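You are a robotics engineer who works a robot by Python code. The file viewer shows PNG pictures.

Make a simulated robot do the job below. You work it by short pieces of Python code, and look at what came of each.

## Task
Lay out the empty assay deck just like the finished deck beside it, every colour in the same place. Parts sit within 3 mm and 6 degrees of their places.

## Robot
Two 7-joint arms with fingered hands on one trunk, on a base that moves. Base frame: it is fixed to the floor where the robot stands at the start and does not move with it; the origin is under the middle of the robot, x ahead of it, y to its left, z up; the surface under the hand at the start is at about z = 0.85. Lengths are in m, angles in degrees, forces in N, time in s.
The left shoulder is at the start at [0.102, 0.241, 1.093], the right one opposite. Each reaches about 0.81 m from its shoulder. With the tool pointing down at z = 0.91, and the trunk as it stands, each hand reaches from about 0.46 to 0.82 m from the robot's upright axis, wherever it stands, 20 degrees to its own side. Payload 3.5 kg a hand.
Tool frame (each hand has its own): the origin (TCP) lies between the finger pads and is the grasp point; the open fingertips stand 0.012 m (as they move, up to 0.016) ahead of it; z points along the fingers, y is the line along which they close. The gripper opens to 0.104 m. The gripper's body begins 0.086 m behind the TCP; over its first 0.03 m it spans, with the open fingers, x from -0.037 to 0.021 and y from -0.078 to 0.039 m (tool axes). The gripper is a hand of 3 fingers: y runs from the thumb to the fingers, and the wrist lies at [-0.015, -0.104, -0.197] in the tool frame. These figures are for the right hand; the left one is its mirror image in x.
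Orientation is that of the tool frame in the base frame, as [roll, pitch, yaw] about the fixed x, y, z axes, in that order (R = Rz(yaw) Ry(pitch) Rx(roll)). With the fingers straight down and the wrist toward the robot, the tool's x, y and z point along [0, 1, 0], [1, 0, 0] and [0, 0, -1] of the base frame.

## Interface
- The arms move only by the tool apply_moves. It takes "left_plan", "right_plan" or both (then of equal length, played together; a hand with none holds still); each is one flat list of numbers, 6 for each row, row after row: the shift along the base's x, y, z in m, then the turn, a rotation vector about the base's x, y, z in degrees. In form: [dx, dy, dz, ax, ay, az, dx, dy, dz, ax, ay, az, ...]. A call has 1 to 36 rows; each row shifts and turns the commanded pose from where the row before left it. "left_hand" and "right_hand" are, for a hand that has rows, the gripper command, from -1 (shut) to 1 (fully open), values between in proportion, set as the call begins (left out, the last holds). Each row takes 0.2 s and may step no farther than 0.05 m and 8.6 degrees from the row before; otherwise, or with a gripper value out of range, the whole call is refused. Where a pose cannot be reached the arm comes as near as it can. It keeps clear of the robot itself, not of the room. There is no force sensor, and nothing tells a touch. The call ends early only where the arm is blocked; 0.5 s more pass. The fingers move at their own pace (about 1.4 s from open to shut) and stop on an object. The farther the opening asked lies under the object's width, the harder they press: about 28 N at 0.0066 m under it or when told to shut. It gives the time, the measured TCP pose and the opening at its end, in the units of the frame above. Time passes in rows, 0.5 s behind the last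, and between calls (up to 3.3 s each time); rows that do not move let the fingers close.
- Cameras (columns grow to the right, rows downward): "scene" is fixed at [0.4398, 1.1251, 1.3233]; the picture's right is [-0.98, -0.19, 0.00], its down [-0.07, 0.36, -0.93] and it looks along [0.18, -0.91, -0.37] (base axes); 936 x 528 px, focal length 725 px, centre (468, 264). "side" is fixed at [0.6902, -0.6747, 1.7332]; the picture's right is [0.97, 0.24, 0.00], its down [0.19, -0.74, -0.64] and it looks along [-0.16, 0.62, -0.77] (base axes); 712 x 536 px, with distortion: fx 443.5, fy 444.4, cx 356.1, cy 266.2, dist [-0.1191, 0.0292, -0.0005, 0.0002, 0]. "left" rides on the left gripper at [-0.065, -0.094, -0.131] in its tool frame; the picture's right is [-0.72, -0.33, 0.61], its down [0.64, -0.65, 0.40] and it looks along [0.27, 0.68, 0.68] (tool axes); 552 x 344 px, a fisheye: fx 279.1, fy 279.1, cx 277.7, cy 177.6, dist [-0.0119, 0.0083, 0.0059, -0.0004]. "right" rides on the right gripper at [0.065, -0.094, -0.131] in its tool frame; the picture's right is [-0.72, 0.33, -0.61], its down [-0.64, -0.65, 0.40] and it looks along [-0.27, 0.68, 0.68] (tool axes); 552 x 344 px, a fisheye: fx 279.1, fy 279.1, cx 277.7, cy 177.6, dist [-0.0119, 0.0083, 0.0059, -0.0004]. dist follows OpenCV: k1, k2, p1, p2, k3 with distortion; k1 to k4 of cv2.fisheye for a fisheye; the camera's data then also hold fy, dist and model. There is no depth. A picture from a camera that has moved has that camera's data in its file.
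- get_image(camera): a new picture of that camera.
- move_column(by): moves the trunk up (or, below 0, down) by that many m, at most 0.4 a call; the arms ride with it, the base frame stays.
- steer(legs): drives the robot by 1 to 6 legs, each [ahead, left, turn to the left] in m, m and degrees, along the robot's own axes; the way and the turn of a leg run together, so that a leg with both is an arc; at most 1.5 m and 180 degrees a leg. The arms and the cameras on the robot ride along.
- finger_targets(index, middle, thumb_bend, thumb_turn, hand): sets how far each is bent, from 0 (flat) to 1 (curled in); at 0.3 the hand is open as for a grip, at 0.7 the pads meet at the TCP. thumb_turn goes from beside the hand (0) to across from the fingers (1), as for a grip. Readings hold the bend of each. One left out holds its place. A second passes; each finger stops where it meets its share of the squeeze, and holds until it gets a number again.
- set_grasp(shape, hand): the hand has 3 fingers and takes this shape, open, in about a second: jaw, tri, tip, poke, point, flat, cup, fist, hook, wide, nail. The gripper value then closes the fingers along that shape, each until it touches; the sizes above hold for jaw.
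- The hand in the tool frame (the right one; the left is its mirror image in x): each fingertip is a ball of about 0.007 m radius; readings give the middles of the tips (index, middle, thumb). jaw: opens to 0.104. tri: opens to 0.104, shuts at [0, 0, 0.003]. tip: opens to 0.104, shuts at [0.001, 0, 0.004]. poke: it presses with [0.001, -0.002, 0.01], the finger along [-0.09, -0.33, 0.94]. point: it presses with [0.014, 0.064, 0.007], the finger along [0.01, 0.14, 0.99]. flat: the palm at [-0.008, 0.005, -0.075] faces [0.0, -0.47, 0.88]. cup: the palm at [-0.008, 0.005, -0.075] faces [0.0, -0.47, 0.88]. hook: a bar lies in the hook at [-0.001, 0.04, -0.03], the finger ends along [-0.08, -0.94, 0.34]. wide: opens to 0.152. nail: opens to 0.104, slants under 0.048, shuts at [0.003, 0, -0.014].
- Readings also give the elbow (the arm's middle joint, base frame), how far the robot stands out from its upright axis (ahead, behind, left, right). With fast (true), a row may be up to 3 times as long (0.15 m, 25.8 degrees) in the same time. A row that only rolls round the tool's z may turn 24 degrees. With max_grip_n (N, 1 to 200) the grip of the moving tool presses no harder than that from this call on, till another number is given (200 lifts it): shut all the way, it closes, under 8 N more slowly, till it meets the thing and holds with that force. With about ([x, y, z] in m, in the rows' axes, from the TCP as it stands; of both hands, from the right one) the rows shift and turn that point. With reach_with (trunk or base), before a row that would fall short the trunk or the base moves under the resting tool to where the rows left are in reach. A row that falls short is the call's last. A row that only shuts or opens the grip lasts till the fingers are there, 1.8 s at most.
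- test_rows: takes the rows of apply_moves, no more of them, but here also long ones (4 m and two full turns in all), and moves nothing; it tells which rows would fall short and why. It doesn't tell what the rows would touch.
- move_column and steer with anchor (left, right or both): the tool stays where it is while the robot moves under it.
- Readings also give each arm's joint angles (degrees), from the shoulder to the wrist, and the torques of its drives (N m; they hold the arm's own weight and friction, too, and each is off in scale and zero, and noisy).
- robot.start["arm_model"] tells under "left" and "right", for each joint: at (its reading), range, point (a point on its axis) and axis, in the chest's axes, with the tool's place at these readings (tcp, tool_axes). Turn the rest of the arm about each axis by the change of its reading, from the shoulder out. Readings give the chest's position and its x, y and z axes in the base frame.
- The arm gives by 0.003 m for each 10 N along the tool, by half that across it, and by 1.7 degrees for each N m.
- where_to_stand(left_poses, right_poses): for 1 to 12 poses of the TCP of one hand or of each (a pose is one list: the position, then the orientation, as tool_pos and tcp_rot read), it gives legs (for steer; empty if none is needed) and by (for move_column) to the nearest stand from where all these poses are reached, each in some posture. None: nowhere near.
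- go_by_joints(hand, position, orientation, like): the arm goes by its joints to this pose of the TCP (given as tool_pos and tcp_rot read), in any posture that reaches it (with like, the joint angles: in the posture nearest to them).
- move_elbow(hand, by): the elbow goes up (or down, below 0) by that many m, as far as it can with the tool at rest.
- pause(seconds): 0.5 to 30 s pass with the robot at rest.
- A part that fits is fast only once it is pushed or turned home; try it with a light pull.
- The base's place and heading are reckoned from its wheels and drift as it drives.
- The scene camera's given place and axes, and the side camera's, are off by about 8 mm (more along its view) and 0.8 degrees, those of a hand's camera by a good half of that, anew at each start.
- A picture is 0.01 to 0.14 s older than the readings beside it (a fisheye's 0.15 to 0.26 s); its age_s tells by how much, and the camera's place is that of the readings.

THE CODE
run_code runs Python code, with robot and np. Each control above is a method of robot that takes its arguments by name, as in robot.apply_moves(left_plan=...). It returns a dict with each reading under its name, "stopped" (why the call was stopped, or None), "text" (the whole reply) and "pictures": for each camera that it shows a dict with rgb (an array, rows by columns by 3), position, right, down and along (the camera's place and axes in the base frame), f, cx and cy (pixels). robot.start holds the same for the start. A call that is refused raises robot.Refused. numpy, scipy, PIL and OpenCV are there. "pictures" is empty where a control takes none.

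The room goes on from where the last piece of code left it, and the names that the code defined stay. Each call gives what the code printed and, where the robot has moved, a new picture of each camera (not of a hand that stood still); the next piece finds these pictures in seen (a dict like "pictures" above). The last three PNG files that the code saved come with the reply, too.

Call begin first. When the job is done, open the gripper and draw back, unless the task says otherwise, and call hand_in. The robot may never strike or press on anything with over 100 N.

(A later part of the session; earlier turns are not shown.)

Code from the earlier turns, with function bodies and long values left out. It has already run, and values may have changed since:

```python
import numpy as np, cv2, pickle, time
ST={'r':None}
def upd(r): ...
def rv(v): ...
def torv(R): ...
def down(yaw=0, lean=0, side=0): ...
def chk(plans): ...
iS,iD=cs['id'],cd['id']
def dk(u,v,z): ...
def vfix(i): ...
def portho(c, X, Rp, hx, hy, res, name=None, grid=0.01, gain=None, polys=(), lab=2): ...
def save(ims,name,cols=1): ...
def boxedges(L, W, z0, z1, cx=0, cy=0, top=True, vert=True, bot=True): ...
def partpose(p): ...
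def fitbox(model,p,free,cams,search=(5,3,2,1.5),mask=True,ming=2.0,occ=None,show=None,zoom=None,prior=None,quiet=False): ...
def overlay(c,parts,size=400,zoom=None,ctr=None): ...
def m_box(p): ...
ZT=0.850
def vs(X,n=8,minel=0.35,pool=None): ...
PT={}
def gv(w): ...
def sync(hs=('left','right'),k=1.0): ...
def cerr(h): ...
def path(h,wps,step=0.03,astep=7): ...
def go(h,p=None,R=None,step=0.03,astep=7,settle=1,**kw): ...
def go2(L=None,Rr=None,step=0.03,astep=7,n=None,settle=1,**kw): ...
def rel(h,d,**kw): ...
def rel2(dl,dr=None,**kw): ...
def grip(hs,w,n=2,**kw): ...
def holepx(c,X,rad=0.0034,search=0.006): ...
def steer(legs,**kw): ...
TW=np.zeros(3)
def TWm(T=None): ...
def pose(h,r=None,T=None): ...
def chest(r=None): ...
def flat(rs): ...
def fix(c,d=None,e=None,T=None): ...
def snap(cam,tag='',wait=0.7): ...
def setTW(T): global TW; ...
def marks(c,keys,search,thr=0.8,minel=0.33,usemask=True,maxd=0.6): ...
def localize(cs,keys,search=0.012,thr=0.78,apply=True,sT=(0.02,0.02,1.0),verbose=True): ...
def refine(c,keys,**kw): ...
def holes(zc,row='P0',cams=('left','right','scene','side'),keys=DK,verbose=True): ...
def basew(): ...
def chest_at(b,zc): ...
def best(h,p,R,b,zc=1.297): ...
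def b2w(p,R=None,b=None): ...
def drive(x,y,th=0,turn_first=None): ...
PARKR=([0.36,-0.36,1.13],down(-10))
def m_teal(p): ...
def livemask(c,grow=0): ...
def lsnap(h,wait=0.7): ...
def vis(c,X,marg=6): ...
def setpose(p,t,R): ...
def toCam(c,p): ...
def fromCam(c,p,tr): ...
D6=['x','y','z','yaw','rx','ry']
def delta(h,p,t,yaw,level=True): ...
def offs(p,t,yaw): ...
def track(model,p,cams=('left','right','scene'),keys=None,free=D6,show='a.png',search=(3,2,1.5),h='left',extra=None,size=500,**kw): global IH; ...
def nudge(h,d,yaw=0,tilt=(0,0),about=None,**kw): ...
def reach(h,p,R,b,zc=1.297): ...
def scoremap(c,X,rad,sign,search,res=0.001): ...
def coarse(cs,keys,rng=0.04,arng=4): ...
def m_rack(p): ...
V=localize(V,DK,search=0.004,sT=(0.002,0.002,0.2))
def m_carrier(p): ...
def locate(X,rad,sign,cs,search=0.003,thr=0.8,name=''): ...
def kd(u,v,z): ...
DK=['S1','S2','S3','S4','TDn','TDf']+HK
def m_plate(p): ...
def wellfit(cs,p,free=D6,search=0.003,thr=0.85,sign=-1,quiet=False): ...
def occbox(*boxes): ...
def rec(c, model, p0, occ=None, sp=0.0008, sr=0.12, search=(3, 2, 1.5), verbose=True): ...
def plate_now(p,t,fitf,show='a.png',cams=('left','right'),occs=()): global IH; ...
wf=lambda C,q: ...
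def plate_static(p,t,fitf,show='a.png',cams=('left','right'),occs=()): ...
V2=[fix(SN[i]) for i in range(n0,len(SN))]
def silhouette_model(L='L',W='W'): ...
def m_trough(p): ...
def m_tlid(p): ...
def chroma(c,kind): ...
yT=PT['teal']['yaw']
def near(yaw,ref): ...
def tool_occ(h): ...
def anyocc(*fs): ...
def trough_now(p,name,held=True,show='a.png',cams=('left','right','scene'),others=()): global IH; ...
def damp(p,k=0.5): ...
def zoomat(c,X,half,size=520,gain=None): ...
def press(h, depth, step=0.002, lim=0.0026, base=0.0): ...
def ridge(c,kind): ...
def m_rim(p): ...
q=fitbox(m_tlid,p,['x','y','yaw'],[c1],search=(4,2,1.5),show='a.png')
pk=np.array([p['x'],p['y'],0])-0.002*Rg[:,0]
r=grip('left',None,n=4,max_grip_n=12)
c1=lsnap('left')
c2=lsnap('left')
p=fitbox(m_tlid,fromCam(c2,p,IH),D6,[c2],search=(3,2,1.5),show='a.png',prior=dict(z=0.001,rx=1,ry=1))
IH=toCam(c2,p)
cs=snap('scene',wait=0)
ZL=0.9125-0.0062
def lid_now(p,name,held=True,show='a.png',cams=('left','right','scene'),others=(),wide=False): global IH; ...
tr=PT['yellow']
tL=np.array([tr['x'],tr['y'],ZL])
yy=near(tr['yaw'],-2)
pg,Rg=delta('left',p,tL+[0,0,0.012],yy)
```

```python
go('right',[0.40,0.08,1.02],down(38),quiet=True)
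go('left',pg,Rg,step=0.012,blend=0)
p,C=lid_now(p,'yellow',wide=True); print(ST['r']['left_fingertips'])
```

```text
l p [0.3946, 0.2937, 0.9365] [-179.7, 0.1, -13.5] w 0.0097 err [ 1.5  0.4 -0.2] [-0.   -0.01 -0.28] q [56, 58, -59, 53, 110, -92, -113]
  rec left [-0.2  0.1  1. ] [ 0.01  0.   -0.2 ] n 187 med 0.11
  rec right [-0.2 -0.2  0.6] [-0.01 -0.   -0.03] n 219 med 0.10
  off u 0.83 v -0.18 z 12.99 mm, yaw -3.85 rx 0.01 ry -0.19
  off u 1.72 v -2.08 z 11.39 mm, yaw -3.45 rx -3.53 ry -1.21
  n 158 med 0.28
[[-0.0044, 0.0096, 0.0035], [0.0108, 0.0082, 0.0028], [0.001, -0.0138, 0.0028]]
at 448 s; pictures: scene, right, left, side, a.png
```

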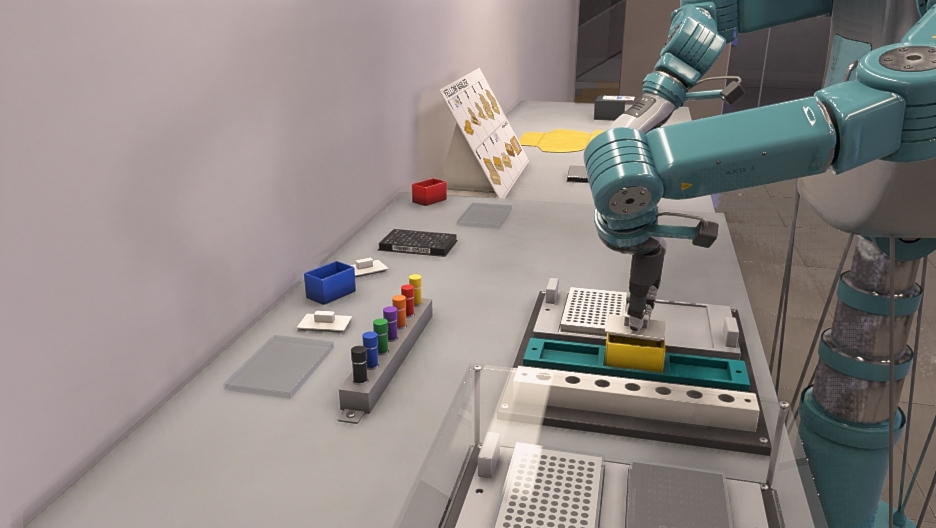

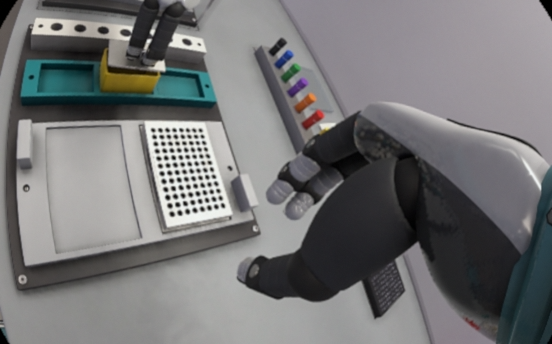

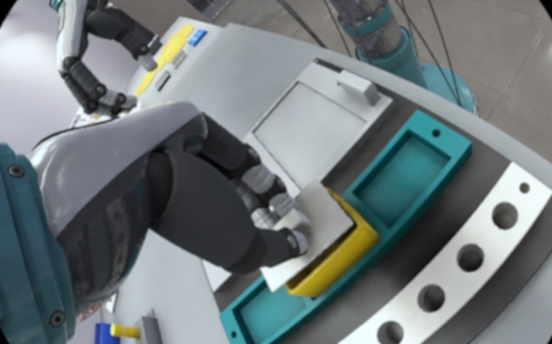

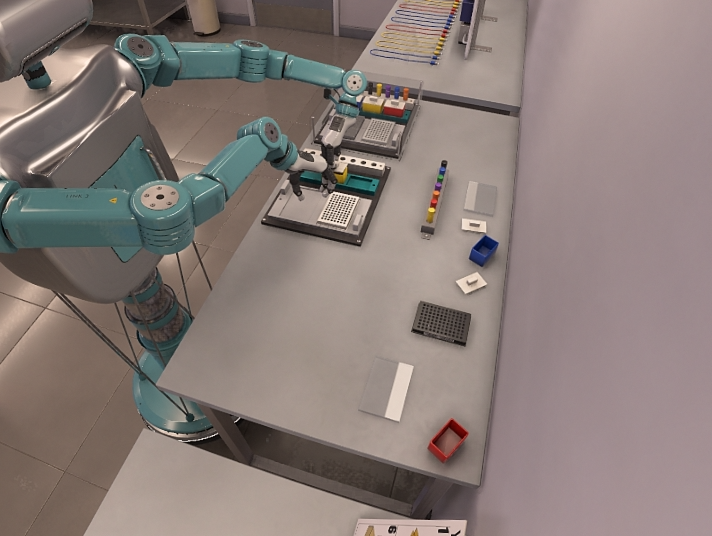

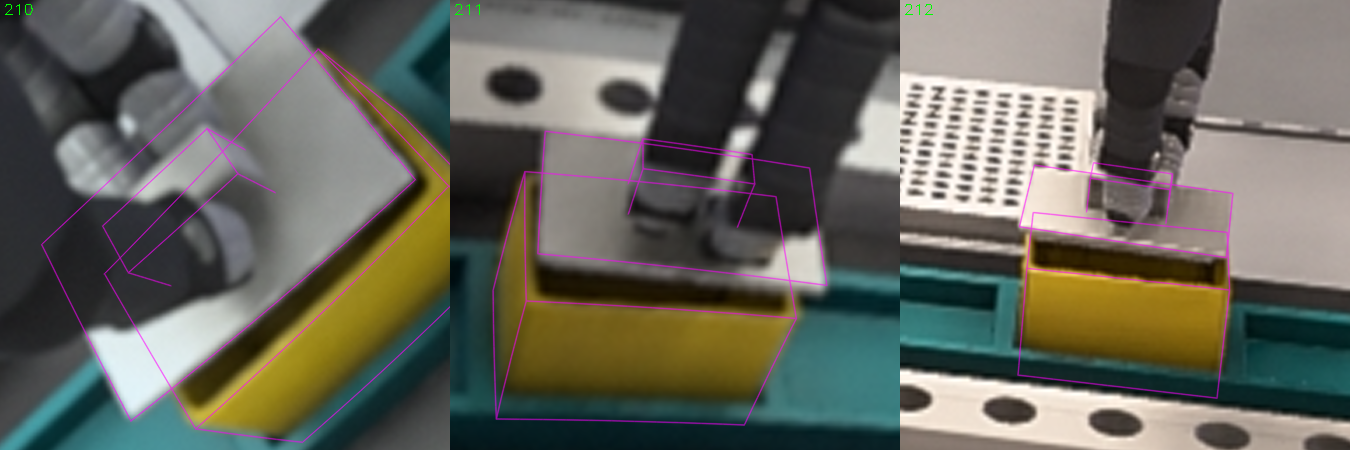

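```python
def m_tlid2(p): return boxedges(p['L'],p['W'],p['H']-0.003,p['H'])
for c in C: offs(fitbox(m_tlid2,dict(p,rx=0,ry=0),['x','y','yaw'],[dict(c,sil=True)],search=(2.5,1.5),occ=tool_occ('left'),quiet=True),tL,tr['yaw'])
q=fitbox(m_tlid2,dict(p,rx=0,ry=0),D6,[dict(c,sil=True) for c in C],search=(2.5,1.5),occ=tool_occ('left'),quiet=True); offs(q,tL,tr['yaw'])
p=setpose(p,(partpose(p)[0]+partpose(q)[0])/2,partpose(q)[1]); IH=toCam(C[0],p)
pg,Rg=delta('left',damp(p),tL+[0,0,0.0055],yy); go('left',pg,Rg,step=0.003,astep=0.8,blend=0)
p,C=lid_now(p,'yellow',wide=True,show=None)
q=fitbox(m_tlid2,dict(p,rx=0,ry=0),D6,[dict(c,sil=True) for c in C],search=(2.5,1.5),occ=tool_occ('left'),quiet=True); offs(q,tL,tr['yaw'])
save([portho(c,np.r_[tL[:2],p['z']+p['H']],tr['yaw'],0.05,0.035,0.00018,grid=0.005) for c in C],'a.png',3)
save([zoomat(c,tL,0.055) for c in C],'b.png',3)
```

```text
off u 1.42 v -2.71 z 11.39 mm, yaw -4.08 rx 0.00 ry 0.00
  off u 2.00 v -1.05 z 11.39 mm, yaw -2.13 rx 0.00 ry 0.00
  off u 1.86 v -4.40 z 11.39 mm, yaw -4.30 rx 0.00 ry 0.00
  off u 1.61 v -2.11 z 12.45 mm, yaw -3.39 rx 0.10 ry -1.24
l p [0.3932, 0.2937, 0.9305] [179.9, 0.6, -10.0] w 0.0101 err [ 1.4 -1.6  0.2] [-0.31 -0.08 -0.17] q [55, 58, -58, 53, 111, -90, -111]
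  rec left [-0.3  0.1  0.6] [ 0.01 -0.   -0.14] n 194 med 0.12
  rec right [-0.2 -0.4  0.7] [-0.01  0.   -0.04] n 220 med 0.09
  off u -0.91 v 0.37 z 5.50 mm, yaw 0.64 rx -0.13 ry -0.71
  off u -0.54 v -0.89 z 5.01 mm, yaw 0.47 rx -3.73 ry -0.94
  n 161 med 0.34
  off u -0.50 v -0.98 z 5.99 mm, yaw 0.65 rx -0.35 ry -0.86
at 450 s; pictures: scene, left, side, a.png, b.png
```

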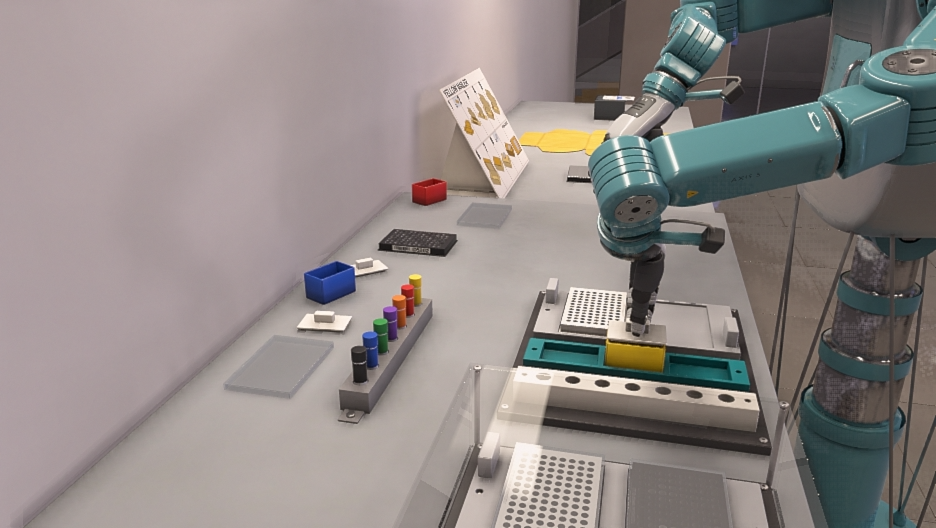

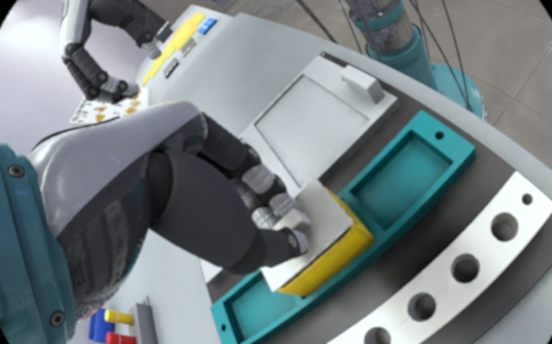

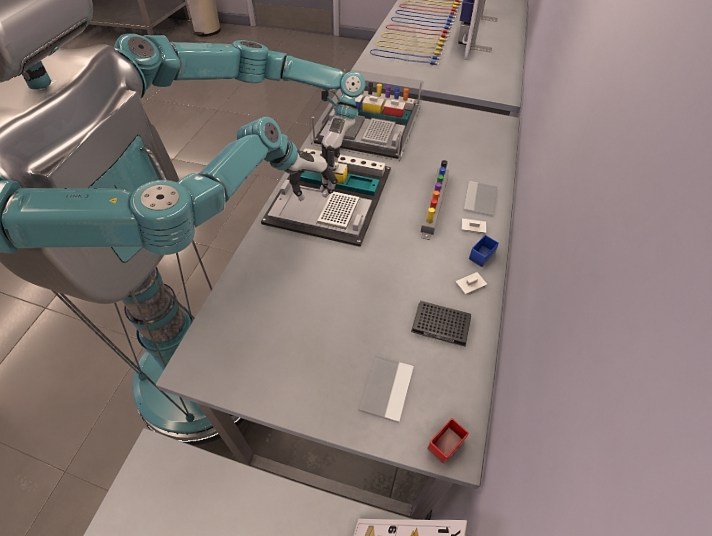

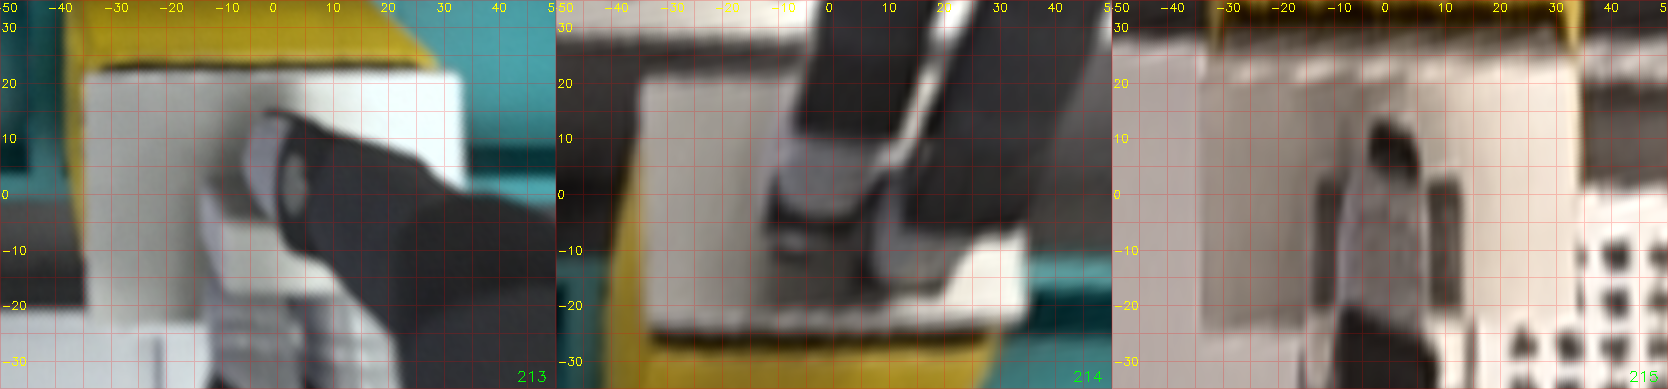

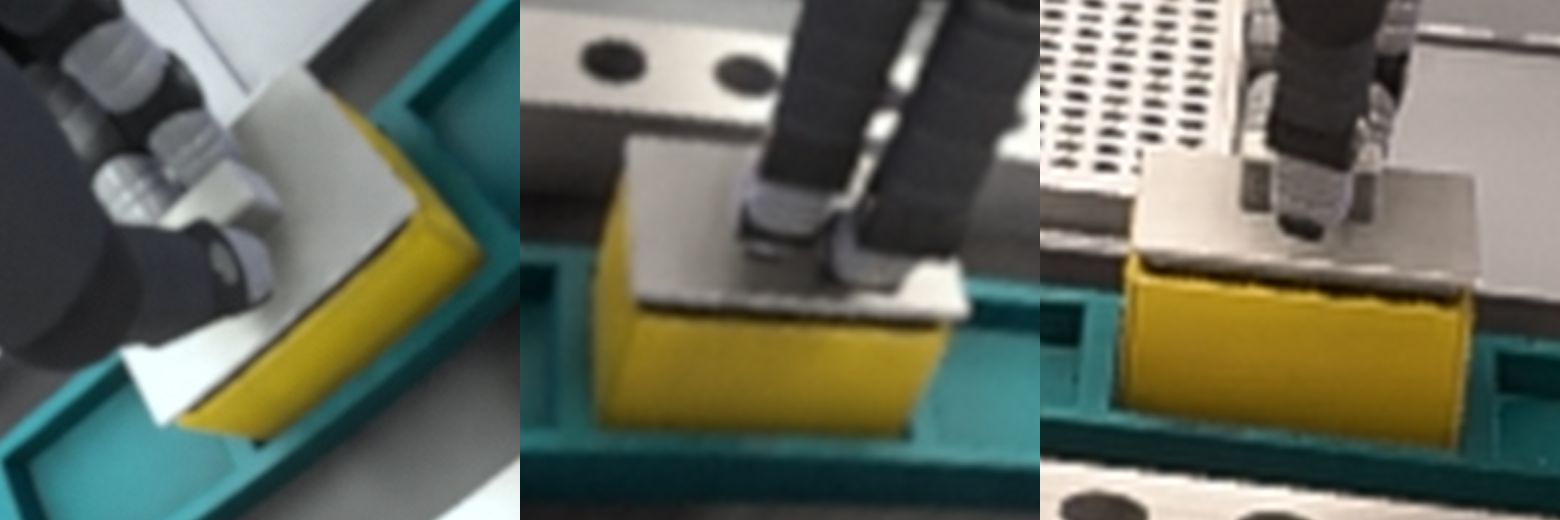

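```python
def lid_now(p,name,held=True,show='a.png',cams=('left','right','scene'),others=(),wide=False):
    global IH
    C=[lsnap(k,0.7 if i==0 else 0) if k in('left','right') else snap(k,wait=0) for i,k in enumerate(cams)]
    hc=[c for c in C if c['cam'] in('left','right')]; fc=[c for c in C if c['cam'] not in('left','right')]
    hc=localize(hc,DK,search=0.003,apply=False,sT=(0.0005,0.0005,0.07),verbose=False)
    q=fromCam(hc[0],p,IH) if held else p; tr=PT[name]; t=np.array([tr['x'],tr['y'],ZL])
    to=tool_occ('left'); ob=[(o,0.072,0.047,0,0.046) for o in list(others)+[tr]]
    oc=anyocc(occbox((q,0.072,0.048,-0.001,0.008),*ob),to)
    hc=[rec(c,m_teal,PT['teal'],oc,search=(2,1.5)) for c in hc]; C=hc+fc
    q=fromCam(hc[0],p,IH) if held else p
    q=fitbox(m_tlid,q,['x','y','yaw'],C[:1],search=(6,4,2) if wide else (3,2),quiet=True); offs(q,t,tr['yaw'])
    q=fitbox(m_tlid2,q,D6,[dict(c,sil=True) for c in C],search=(2.5,1.5,1.5),occ=anyocc(to,occbox((q,0.028,0.013,0.007,0.020))),quiet=True,prior=dict(x=0.003,y=0.003,z=0.002,yaw=2,rx=2,ry=2)); offs(q,t,tr['yaw']); print('  n',q['_n'],'med %.2f'%q['_med'])
    if held: IH=toCam(hc[0],q)
    if show: save([overlay(c,[(m_tlid,q)],size=450,zoom=3.5 if c['cam']!='right' else 5,ctr=partpose(q)[0]) for c in C],show,len(C))
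    return q,C
p=q; IH=toCam(C[0],p)
nudge('left',[0.0005,0.0007,0],-0.5,quiet=True)
press('left',0.0075,step=0.0015,lim=0.002)
p,C=lid_now(p,'yellow')
```

```text
pressed 7.5 of 7.5 mm, lag [np.float64(0.3), np.float64(0.3), np.float64(0.3), np.float64(0.5), np.float64(2.5)]
  rec left [-0.2  0.1  0.6] [ 0.01  0.   -0.15] n 193 med 0.13
  rec right [-0.1 -0.2  0.6] [-0.01  0.   -0.01] n 220 med 0.09
  off u -0.59 v 1.04 z -0.01 mm, yaw 0.02 rx -0.23 ry -0.96
  off u -0.06 v 0.22 z 0.51 mm, yaw 0.34 rx 1.33 ry -1.91
  n 140 med 0.26
at 454 s; pictures: scene, left, side, a.png
```

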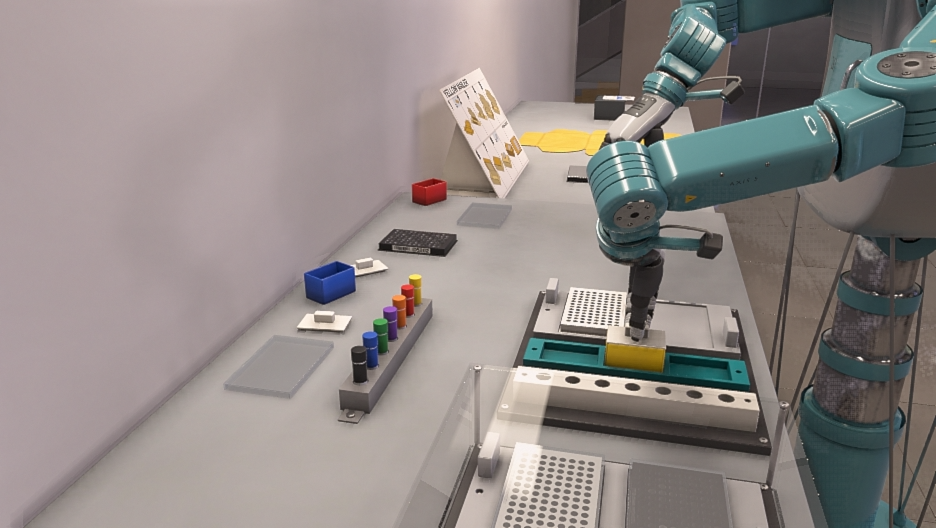

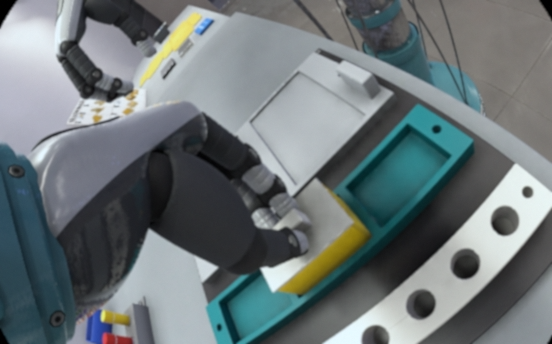

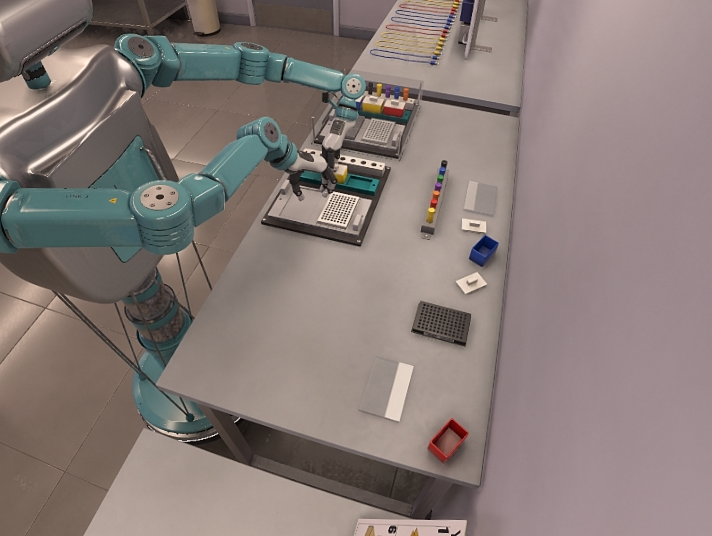

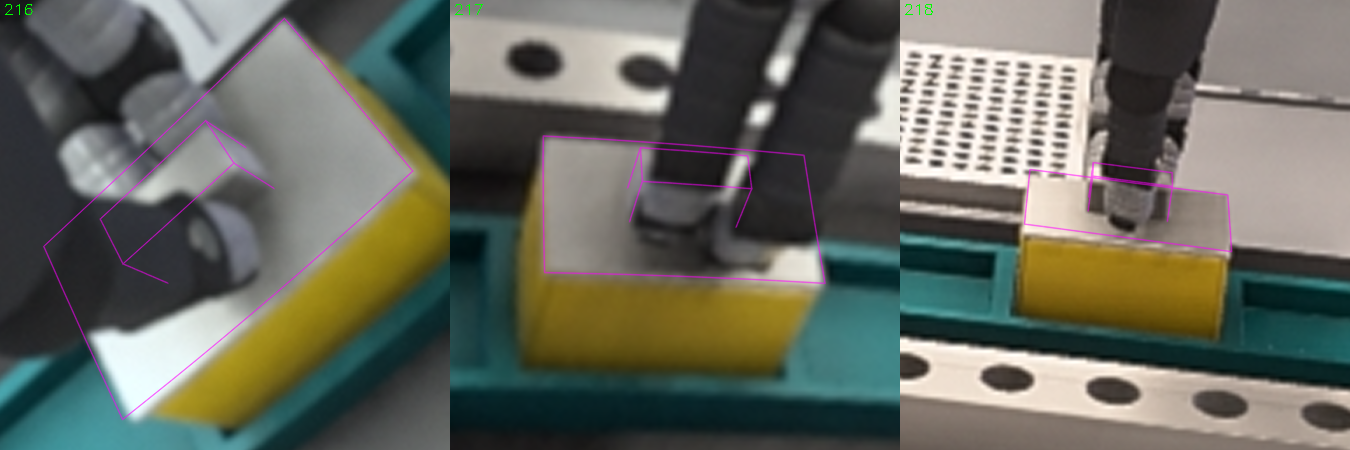

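```python
nudge('left',[0,0,0.0012],quiet=True)
grip('left',0.028,n=4,quiet=True)
rel('left',[0,0,0.02],step=0.007,quiet=True); rel('left',[0,0,0.05],step=0.02,quiet=True)
p.update(rx=0,ry=0); p,C=lid_now(p,'yellow',held=False); PT['lid1']=p
pb=PT['black']; Rg=down(pb['yaw']-90); pk=np.array([pb['x'],pb['y'],0.8655])-0.030*Rg[:,0]
for b in([-0.015,-0.15,-50],[-0.015,-0.15,-60],[-0.015,-0.12,-70],[-0.015,-0.18,-55]): print(b,reach('left',pk,Rg,b),reach('left',pk,Rg,b,1.27),best('left',pk,Rg,b)[:1])
```

```text
rec left [-0.4  0.2  0.8] [ 0.    0.   -0.19] n 206 med 0.13
  rec right [-0.1 -0.2  0.7] [-0.01 -0.    0.02] n 222 med 0.09
  off u -0.99 v -0.21 z 0.51 mm, yaw -0.24 rx 0.00 ry 0.00
  off u -0.87 v 0.26 z 2.11 mm, yaw -0.22 rx 1.74 ry 0.29
  n 188 med 0.26
[-0.015, -0.15, -50] 0.602 0.588 []
[-0.015, -0.15, -60] 0.589 0.576 []
[-0.015, -0.12, -70] 0.581 0.569 [(19, [5, 62, 23, 21, 96, -77, -103])]
[-0.015, -0.18, -55] 0.598 0.585 []
at 460 s; pictures: scene, left, side, a.png
```

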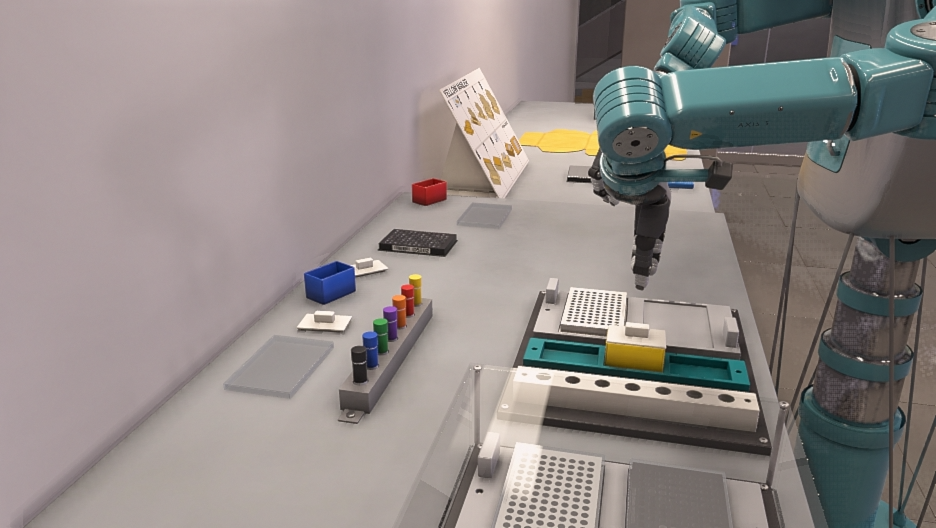

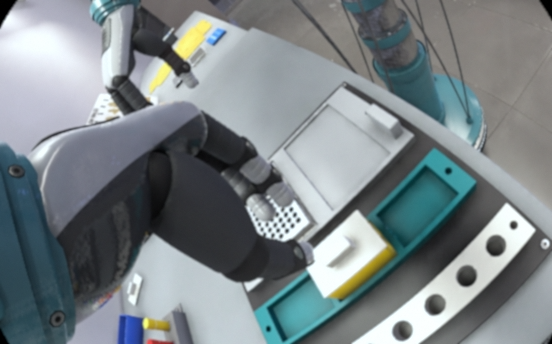

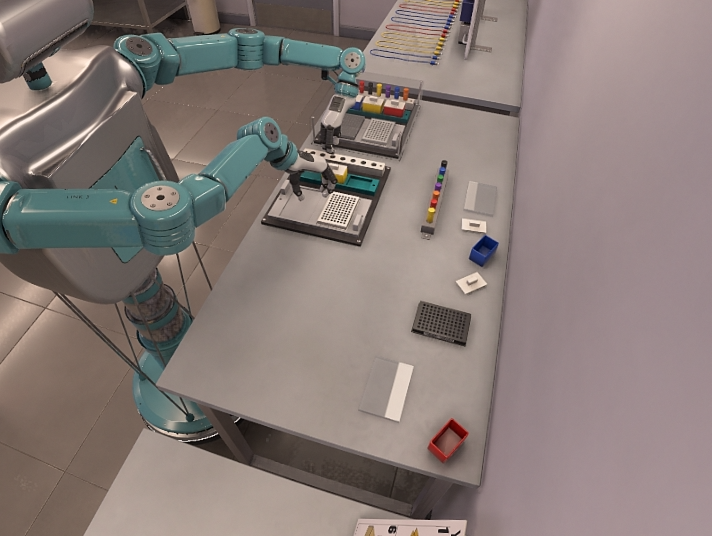

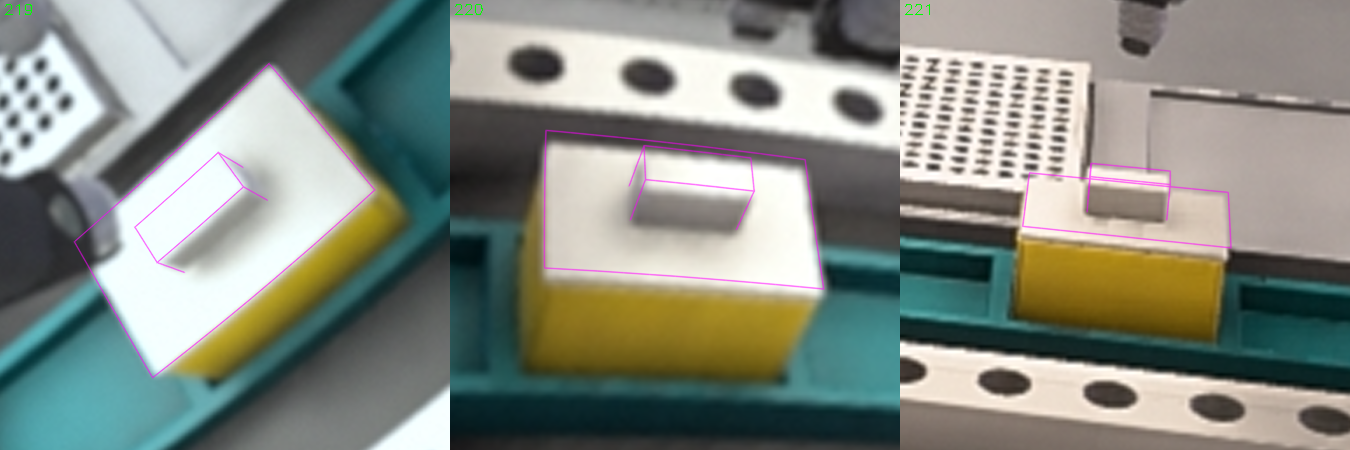

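```python
def m_tlid2(p): return boxedges(p['L'],p['W'],p['H']-0.002,p['H'])
def steer(legs,**kw):
    b0=np.array(ST['r']['robot x, y, heading']); r=upd(robot.steer(legs=legs,**kw))
    if r.get('stopped'): print('STOPPED',r['stopped'])
    r=upd(robot.pause(seconds=0.8)); sync()
    a=-0.028*(r['robot x, y, heading'][2]-b0[2]); m=np.r_[basew()[:2],0]; A,b=TWm(); b2=rv([0,0,a])@(b-m)+m; setTW([b2[0],b2[1],TW[2]+a])
    print('base',np.round(basew(),3)); return r
def column(z):
    by=z-ST['r']['chest position'][2]
    if abs(by)>0.008:
        r=upd(robot.move_column(by=float(by),anchor='both'))
        if r.get('stopped'): print('STOPPED',r['stopped'])
        r=upd(robot.pause(seconds=0.6)); sync(); print('chest',r['chest position'])
def reloc(poses,h='left',keys=None,rng=0.03,arng=2.5,extra=()):
    cs=[]
    for p_,R_ in poses:
        if p_ is not None: go(h,p_,R_,quiet=True)
        cs.append(lsnap(h))
    cs+=[lsnap(k,0) for k in extra]
    coarse(cs,keys or DK,rng,arng); cs=localize(cs,keys or DK,search=0.004); print('base',np.round(basew(),3)); return cs
go('right',[0.42,-0.20,1.06],down(20),quiet=True); go('right',*b2w(*PARKR),quiet=True)
rel('left',[0,0,0.08],quiet=True)
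go('left',*b2w([0.42,0.40,1.10],down(-30)),left_hand=gv(0.10),quiet=True)
drive(-0.05,-0.12,-66)
cs=reloc([([0.50,0.16,1.07],down(-70)),([0.48,0.26,1.07],down(-60))])
```

```text
base [ -0.046  -0.12  -66.812]
Traceback (most recent call last):
  File "code78", line 26, in <module>
    cs=reloc([([0.50,0.16,1.07],down(-70)),([0.48,0.26,1.07],down(-60))])
  File "code78", line 18, in reloc
    if p_ is not None: go(h,p_,R_,quiet=True)
                       ~~^^^^^^^^^^^^^^^^^^^^
  File "code25", line 37, in go
    def go(h,p=None,R=None,step=0.03,astep=7,settle=1,**kw): return run({h:path(h,[(p,R)],step,astep)+Z6*settle},**kw)
                                                                    ~~~^^^^^^^^^^^^^^^^^^^^^^^^^^^^^^^^^^^^^^^^^^^^^^^
  File "code25", line 18, in run
    if bad: raise Short(str(bad))
            ^^^^^^^^^^^^^^^^^^^^^
Short: [('left hand would fall short', 'row 12, 13, 14, 15, 16, 17 (row 12: joint 2, 5 at its end (1 is at the shoulder); short by 0.029 m and 3.0 degrees; another posture of the arm reaches the last pose; with reach_with the robot looks for a place from which the rows are in reach)')]
at 473 s; pictures: scene, right, left, side
```

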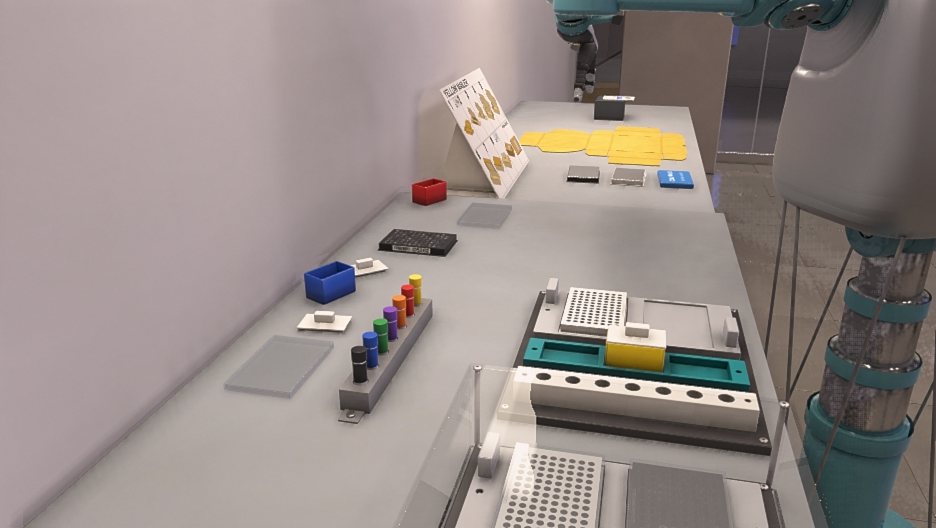

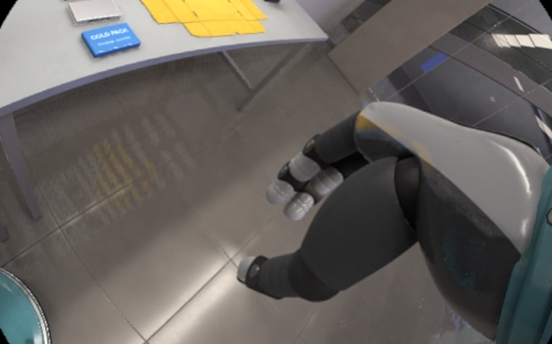

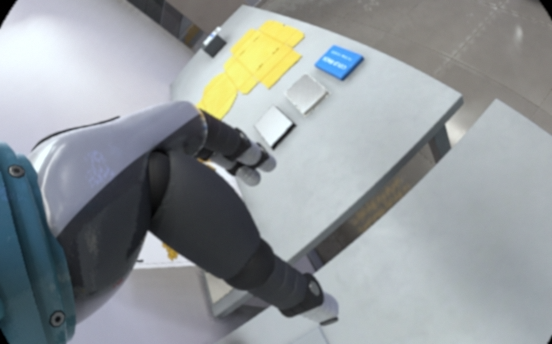

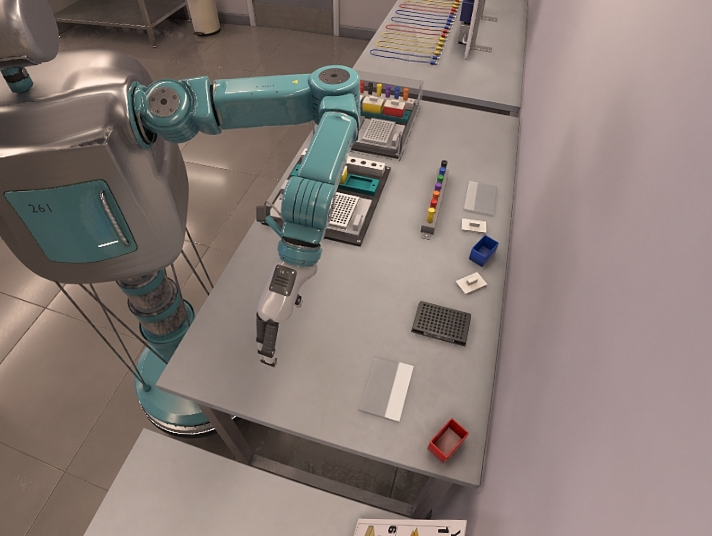

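```python
def elbow(h,by):
    r=upd(robot.move_elbow(hand=h,by=float(by))); r=upd(robot.pause(seconds=0.5)); sync((h,),0.5); print('elbow',r[h+'_elbow'],[int(v) for v in r[h+'_joint angles']],r.get('stopped'))
go('left',[0.58,-0.15,1.06],down(-60))
elbow('left',-0.15)
go('left',[0.66,0.0,1.04],down(-25,-10)); c1=lsnap('left')
save([overlay(c1,[(m_plate,PT['black'])],size=500,zoom=2),overlay(c1,[(m_box,PT['red'])],size=500,zoom=4)],'a.png',2)
```

```text
l p [0.5704, -0.1944, 1.0594] [179.7, -0.2, 25.5] w 0.096 err [-0.3  0.9 -0.6] [-0.16 -0.32 -0.11] q [53, 125, -80, 117, 103, -21, -4]
elbow [0.3855, 0.1419, 1.2528] [108, 126, -104, 117, 82, -54, -1] None
l p [0.6604, -0.0529, 1.0405] [-169.7, 0.3, 61.0] w 0.096 err [-1.4 -1.1  0.5] [-0.15  0.4   0.39] q [105, 128, -101, 97, 77, -63, 13]
at 481 s; pictures: scene, left, side, a.png
```

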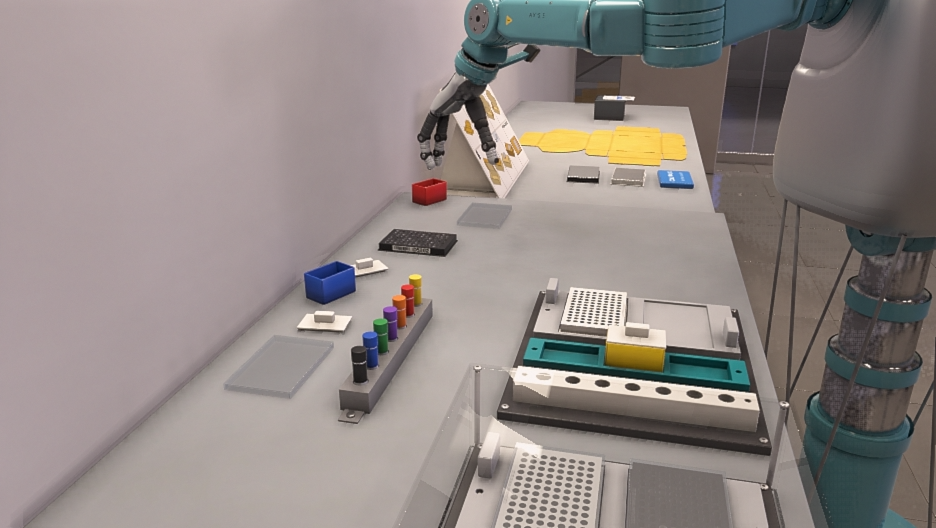

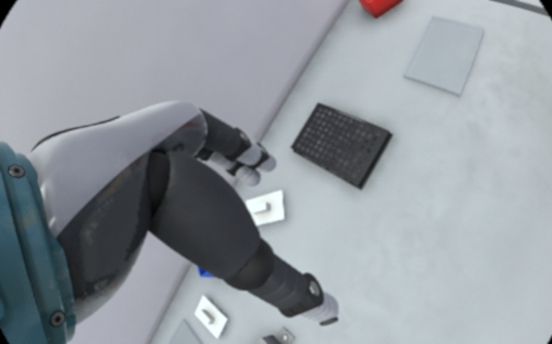

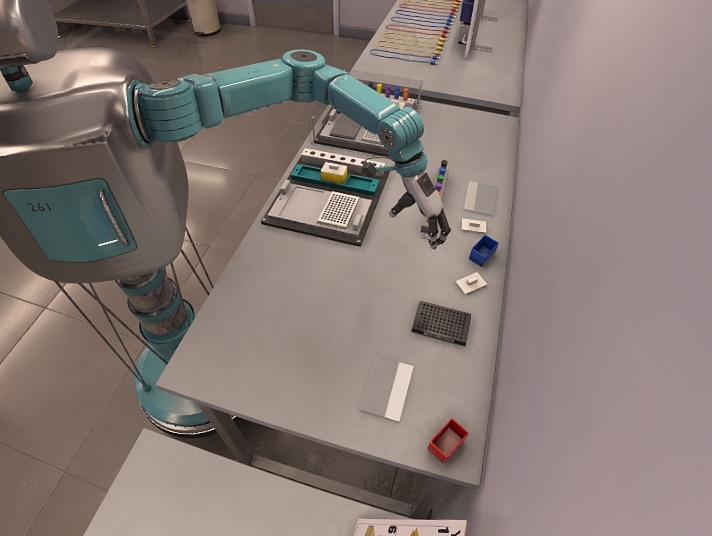

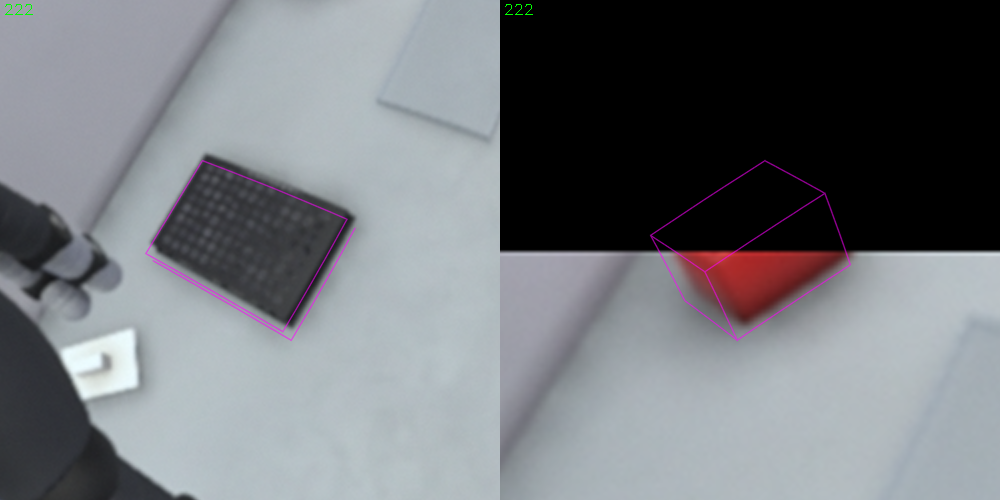

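```python
def m_platesil(p):
    return boxedges(p['L'],p['W'],0.0025,p['H'],bot=False)+[e for e in boxedges(p['L2'],p['W2'],0,0.0025,top=False,vert=False)]
def sil(c): return dict(c,sil=True)
def byPart(p0,q,wy=0.5):
    a=wy*((p0['yaw']-q['yaw']+90)%180-90); A,b=TWm(); m0=np.array([p0['x'],p0['y'],0]); m=np.array([q['x'],q['y'],0])
    b2=rv([0,0,a])@(b-m)+m0; setTW([b2[0],b2[1],TW[2]+a]); print('shift',np.round((m0-m)[:2]*1000,1),'turn %.2f'%a,'base',np.round(basew(),3))
PT['black']=fitbox(m_platesil,dict(PT['black'],L=0.1232,W=0.0811,L2=0.127,W2=0.0847,rx=0,ry=0),['x','y','yaw'],[sil(c) for c in vs([0.76,-0.09,0.86],6)+[V2[0],V2[4],snap('scene',wait=0),snap('side',wait=0)]],search=(2,1.5))
q=fitbox(m_platesil,PT['black'],['x','y','yaw'],[sil(c1)],search=(8,5,3,1.5)); byPart(PT['black'],q)
drive(-0.018,-0.12,basew()[2]); column(1.262)
pb=PT['black']; Rg=down(pb['yaw']-90,0,0); 
print(torv(down(-90,0,5)@down(-90).T),down(-90,0,5)[:,2])
```

```text
{'x': 0.7599, 'y': -0.0988, 'z': 0.85, 'yaw': -3.4, 'L': 0.1232, 'W': 0.0811, 'H': 0.0142, 'L2': 0.127, 'W2': 0.0847, '_n': 887, '_med': 0.3776, 'rx': 0, 'ry': 0}
{'x': 0.7617, 'y': -0.106, 'z': 0.85, 'yaw': -3.81, 'L': 0.1232, 'W': 0.0811, 'H': 0.0142, 'L2': 0.127, 'W2': 0.0847, '_n': 121, '_med': 0.2125, 'rx': 0, 'ry': 0}
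shift [-1.8  7.2] turn 0.21 base [ -0.047  -0.115 -66.606]
base [ -0.021  -0.124 -66.897]
chest [-0.0134, -0.1545, 1.2642]
[ 0. -5.  0.] [ 0.0872  0.     -0.9962]
at 485 s; pictures: scene, right, left, side
```

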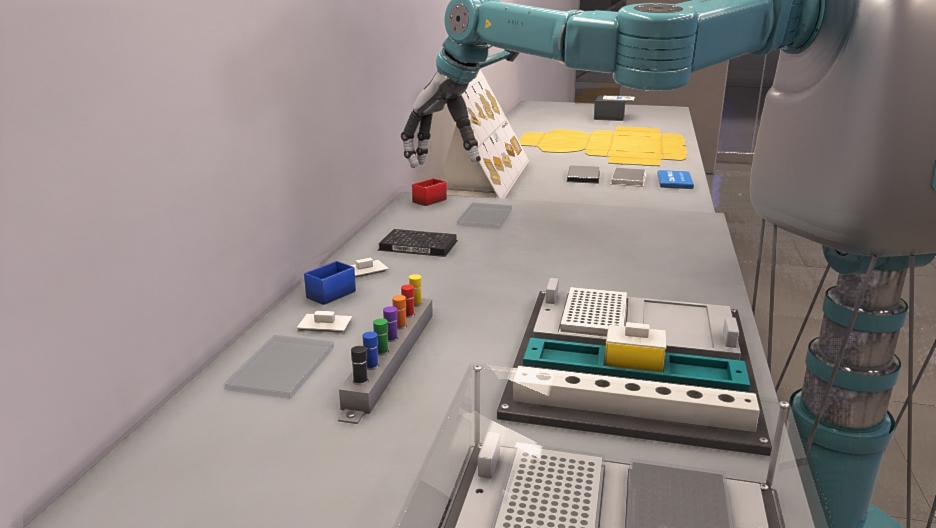

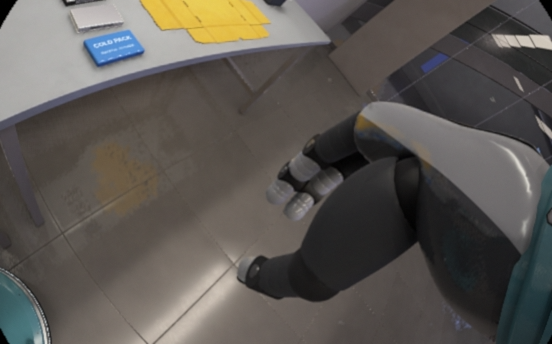

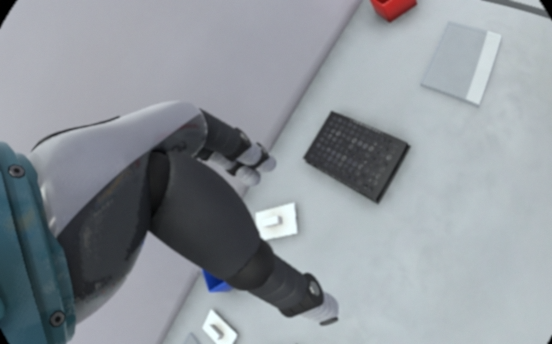

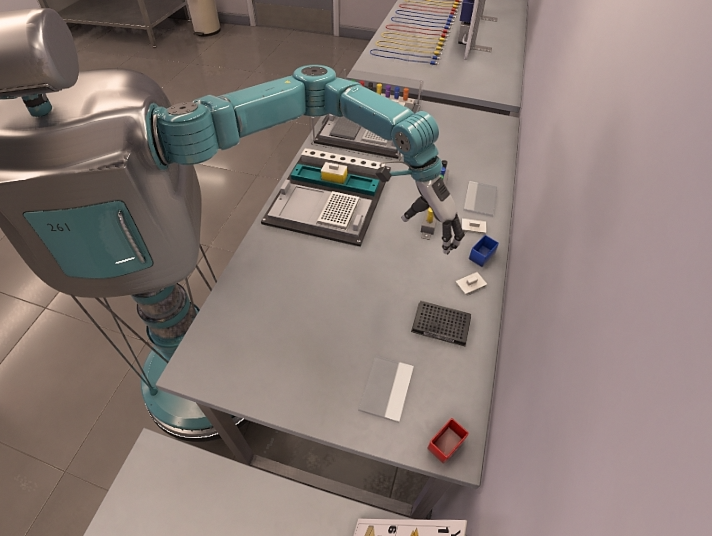

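```python
c1=lsnap('left'); q=fitbox(m_platesil,PT['black'],['x','y','yaw'],[sil(c1)],search=(5,3,1.5)); byPart(PT['black'],q); c1=fix(c1,T=TW)
PT['lid1']['_']=0; L0={k:PT['lid1'][k] for k in('L','W','H','kl','kw','kh')}
PT['lid2']=fitbox(m_tlid,dict(L0,x=0.816,y=0.036,z=ZT,yaw=42),['x','y','yaw'],[c1,V2[0],V[-1],vfix(62),vfix(63),vfix(iD),vfix(iS)],search=(6,3,2,1.5),show='a.png')
PT['lid3']=fitbox(m_tlid,dict(L0,x=0.806,y=0.241,z=ZT,yaw=3),['x','y','yaw'],[c1,V[-1],V[-2],vfix(62),vfix(iD),vfix(iS)],search=(6,3,2,1.5),show='b.png')
Rg=down(pb['yaw']-90,0,4); pk=np.array([pb['x'],pb['y'],0.8652])-0.030*down(pb['yaw']-90)[:,0]
print(chk({'left':path('left',[(pk+[0,0,0.12],Rg),(pk,Rg)])})[1]['text'])
go('left',pk+[0,0,0.12],Rg); go('left',pk+[0,0,0.04],Rg,step=0.02)
c2=lsnap('left'); q=fitbox(m_platesil,PT['black'],['x','y','yaw'],[sil(c2)],search=(5,3,1.5),show='c.png')
```

```text
{'x': 0.7594, 'y': -0.0992, 'z': 0.85, 'yaw': -3.72, 'L': 0.1232, 'W': 0.0811, 'H': 0.0142, 'L2': 0.127, 'W2': 0.0847, '_n': 121, '_med': 0.2213, 'rx': 0, 'ry': 0}
shift [0.4 0.4] turn 0.16 base [ -0.021  -0.126 -66.739]
{'L': 0.0677, 'W': 0.0439, 'H': 0.0062, 'kl': 0.0264, 'kw': 0.0111, 'kh': 0.0132, 'x': 0.818, 'y': 0.0373, 'z': 0.85, 'yaw': 40.9, '_n': 592, '_med': 0.4061}
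{'L': 0.0677, 'W': 0.0439, 'H': 0.0062, 'kl': 0.0264, 'kw': 0.0111, 'kh': 0.0132, 'x': 0.8076, 'y': 0.2413, 'z': 0.85, 'yaw': 4.09, '_n': 557, '_med': 0.2482}
every row is in reach
left fingertips at the last pose, as now bent (base frame): [[0.711, -0.217, 0.861], [0.728, -0.22, 0.861], [0.733, -0.105, 0.863]]
l p [0.7237, -0.1617, 0.985] [179.9, -4.1, -8.2] w 0.096 err [-1.2 -0.2 -0.2] [-0.11 -0.09 -0.04] q [129, 109, -121, 62, 116, -72, -78]
l p [0.7253, -0.1617, 0.9047] [179.9, -4.1, -8.2] w 0.096 err [ 0.4 -0.1 -0.5] [-0.11 -0.09 -0.04] q [154, 112, -146, 52, 112, -69, -87]
{'x': 0.7609, 'y': -0.0981, 'z': 0.85, 'yaw': -3.5, 'L': 0.1232, 'W': 0.0811, 'H': 0.0142, 'L2': 0.127, 'W2': 0.0847, '_n': 71, '_med': 0.1233, 'rx': 0, 'ry': 0}
at 491 s; pictures: scene, left, side, a.png, b.png, c.png
```

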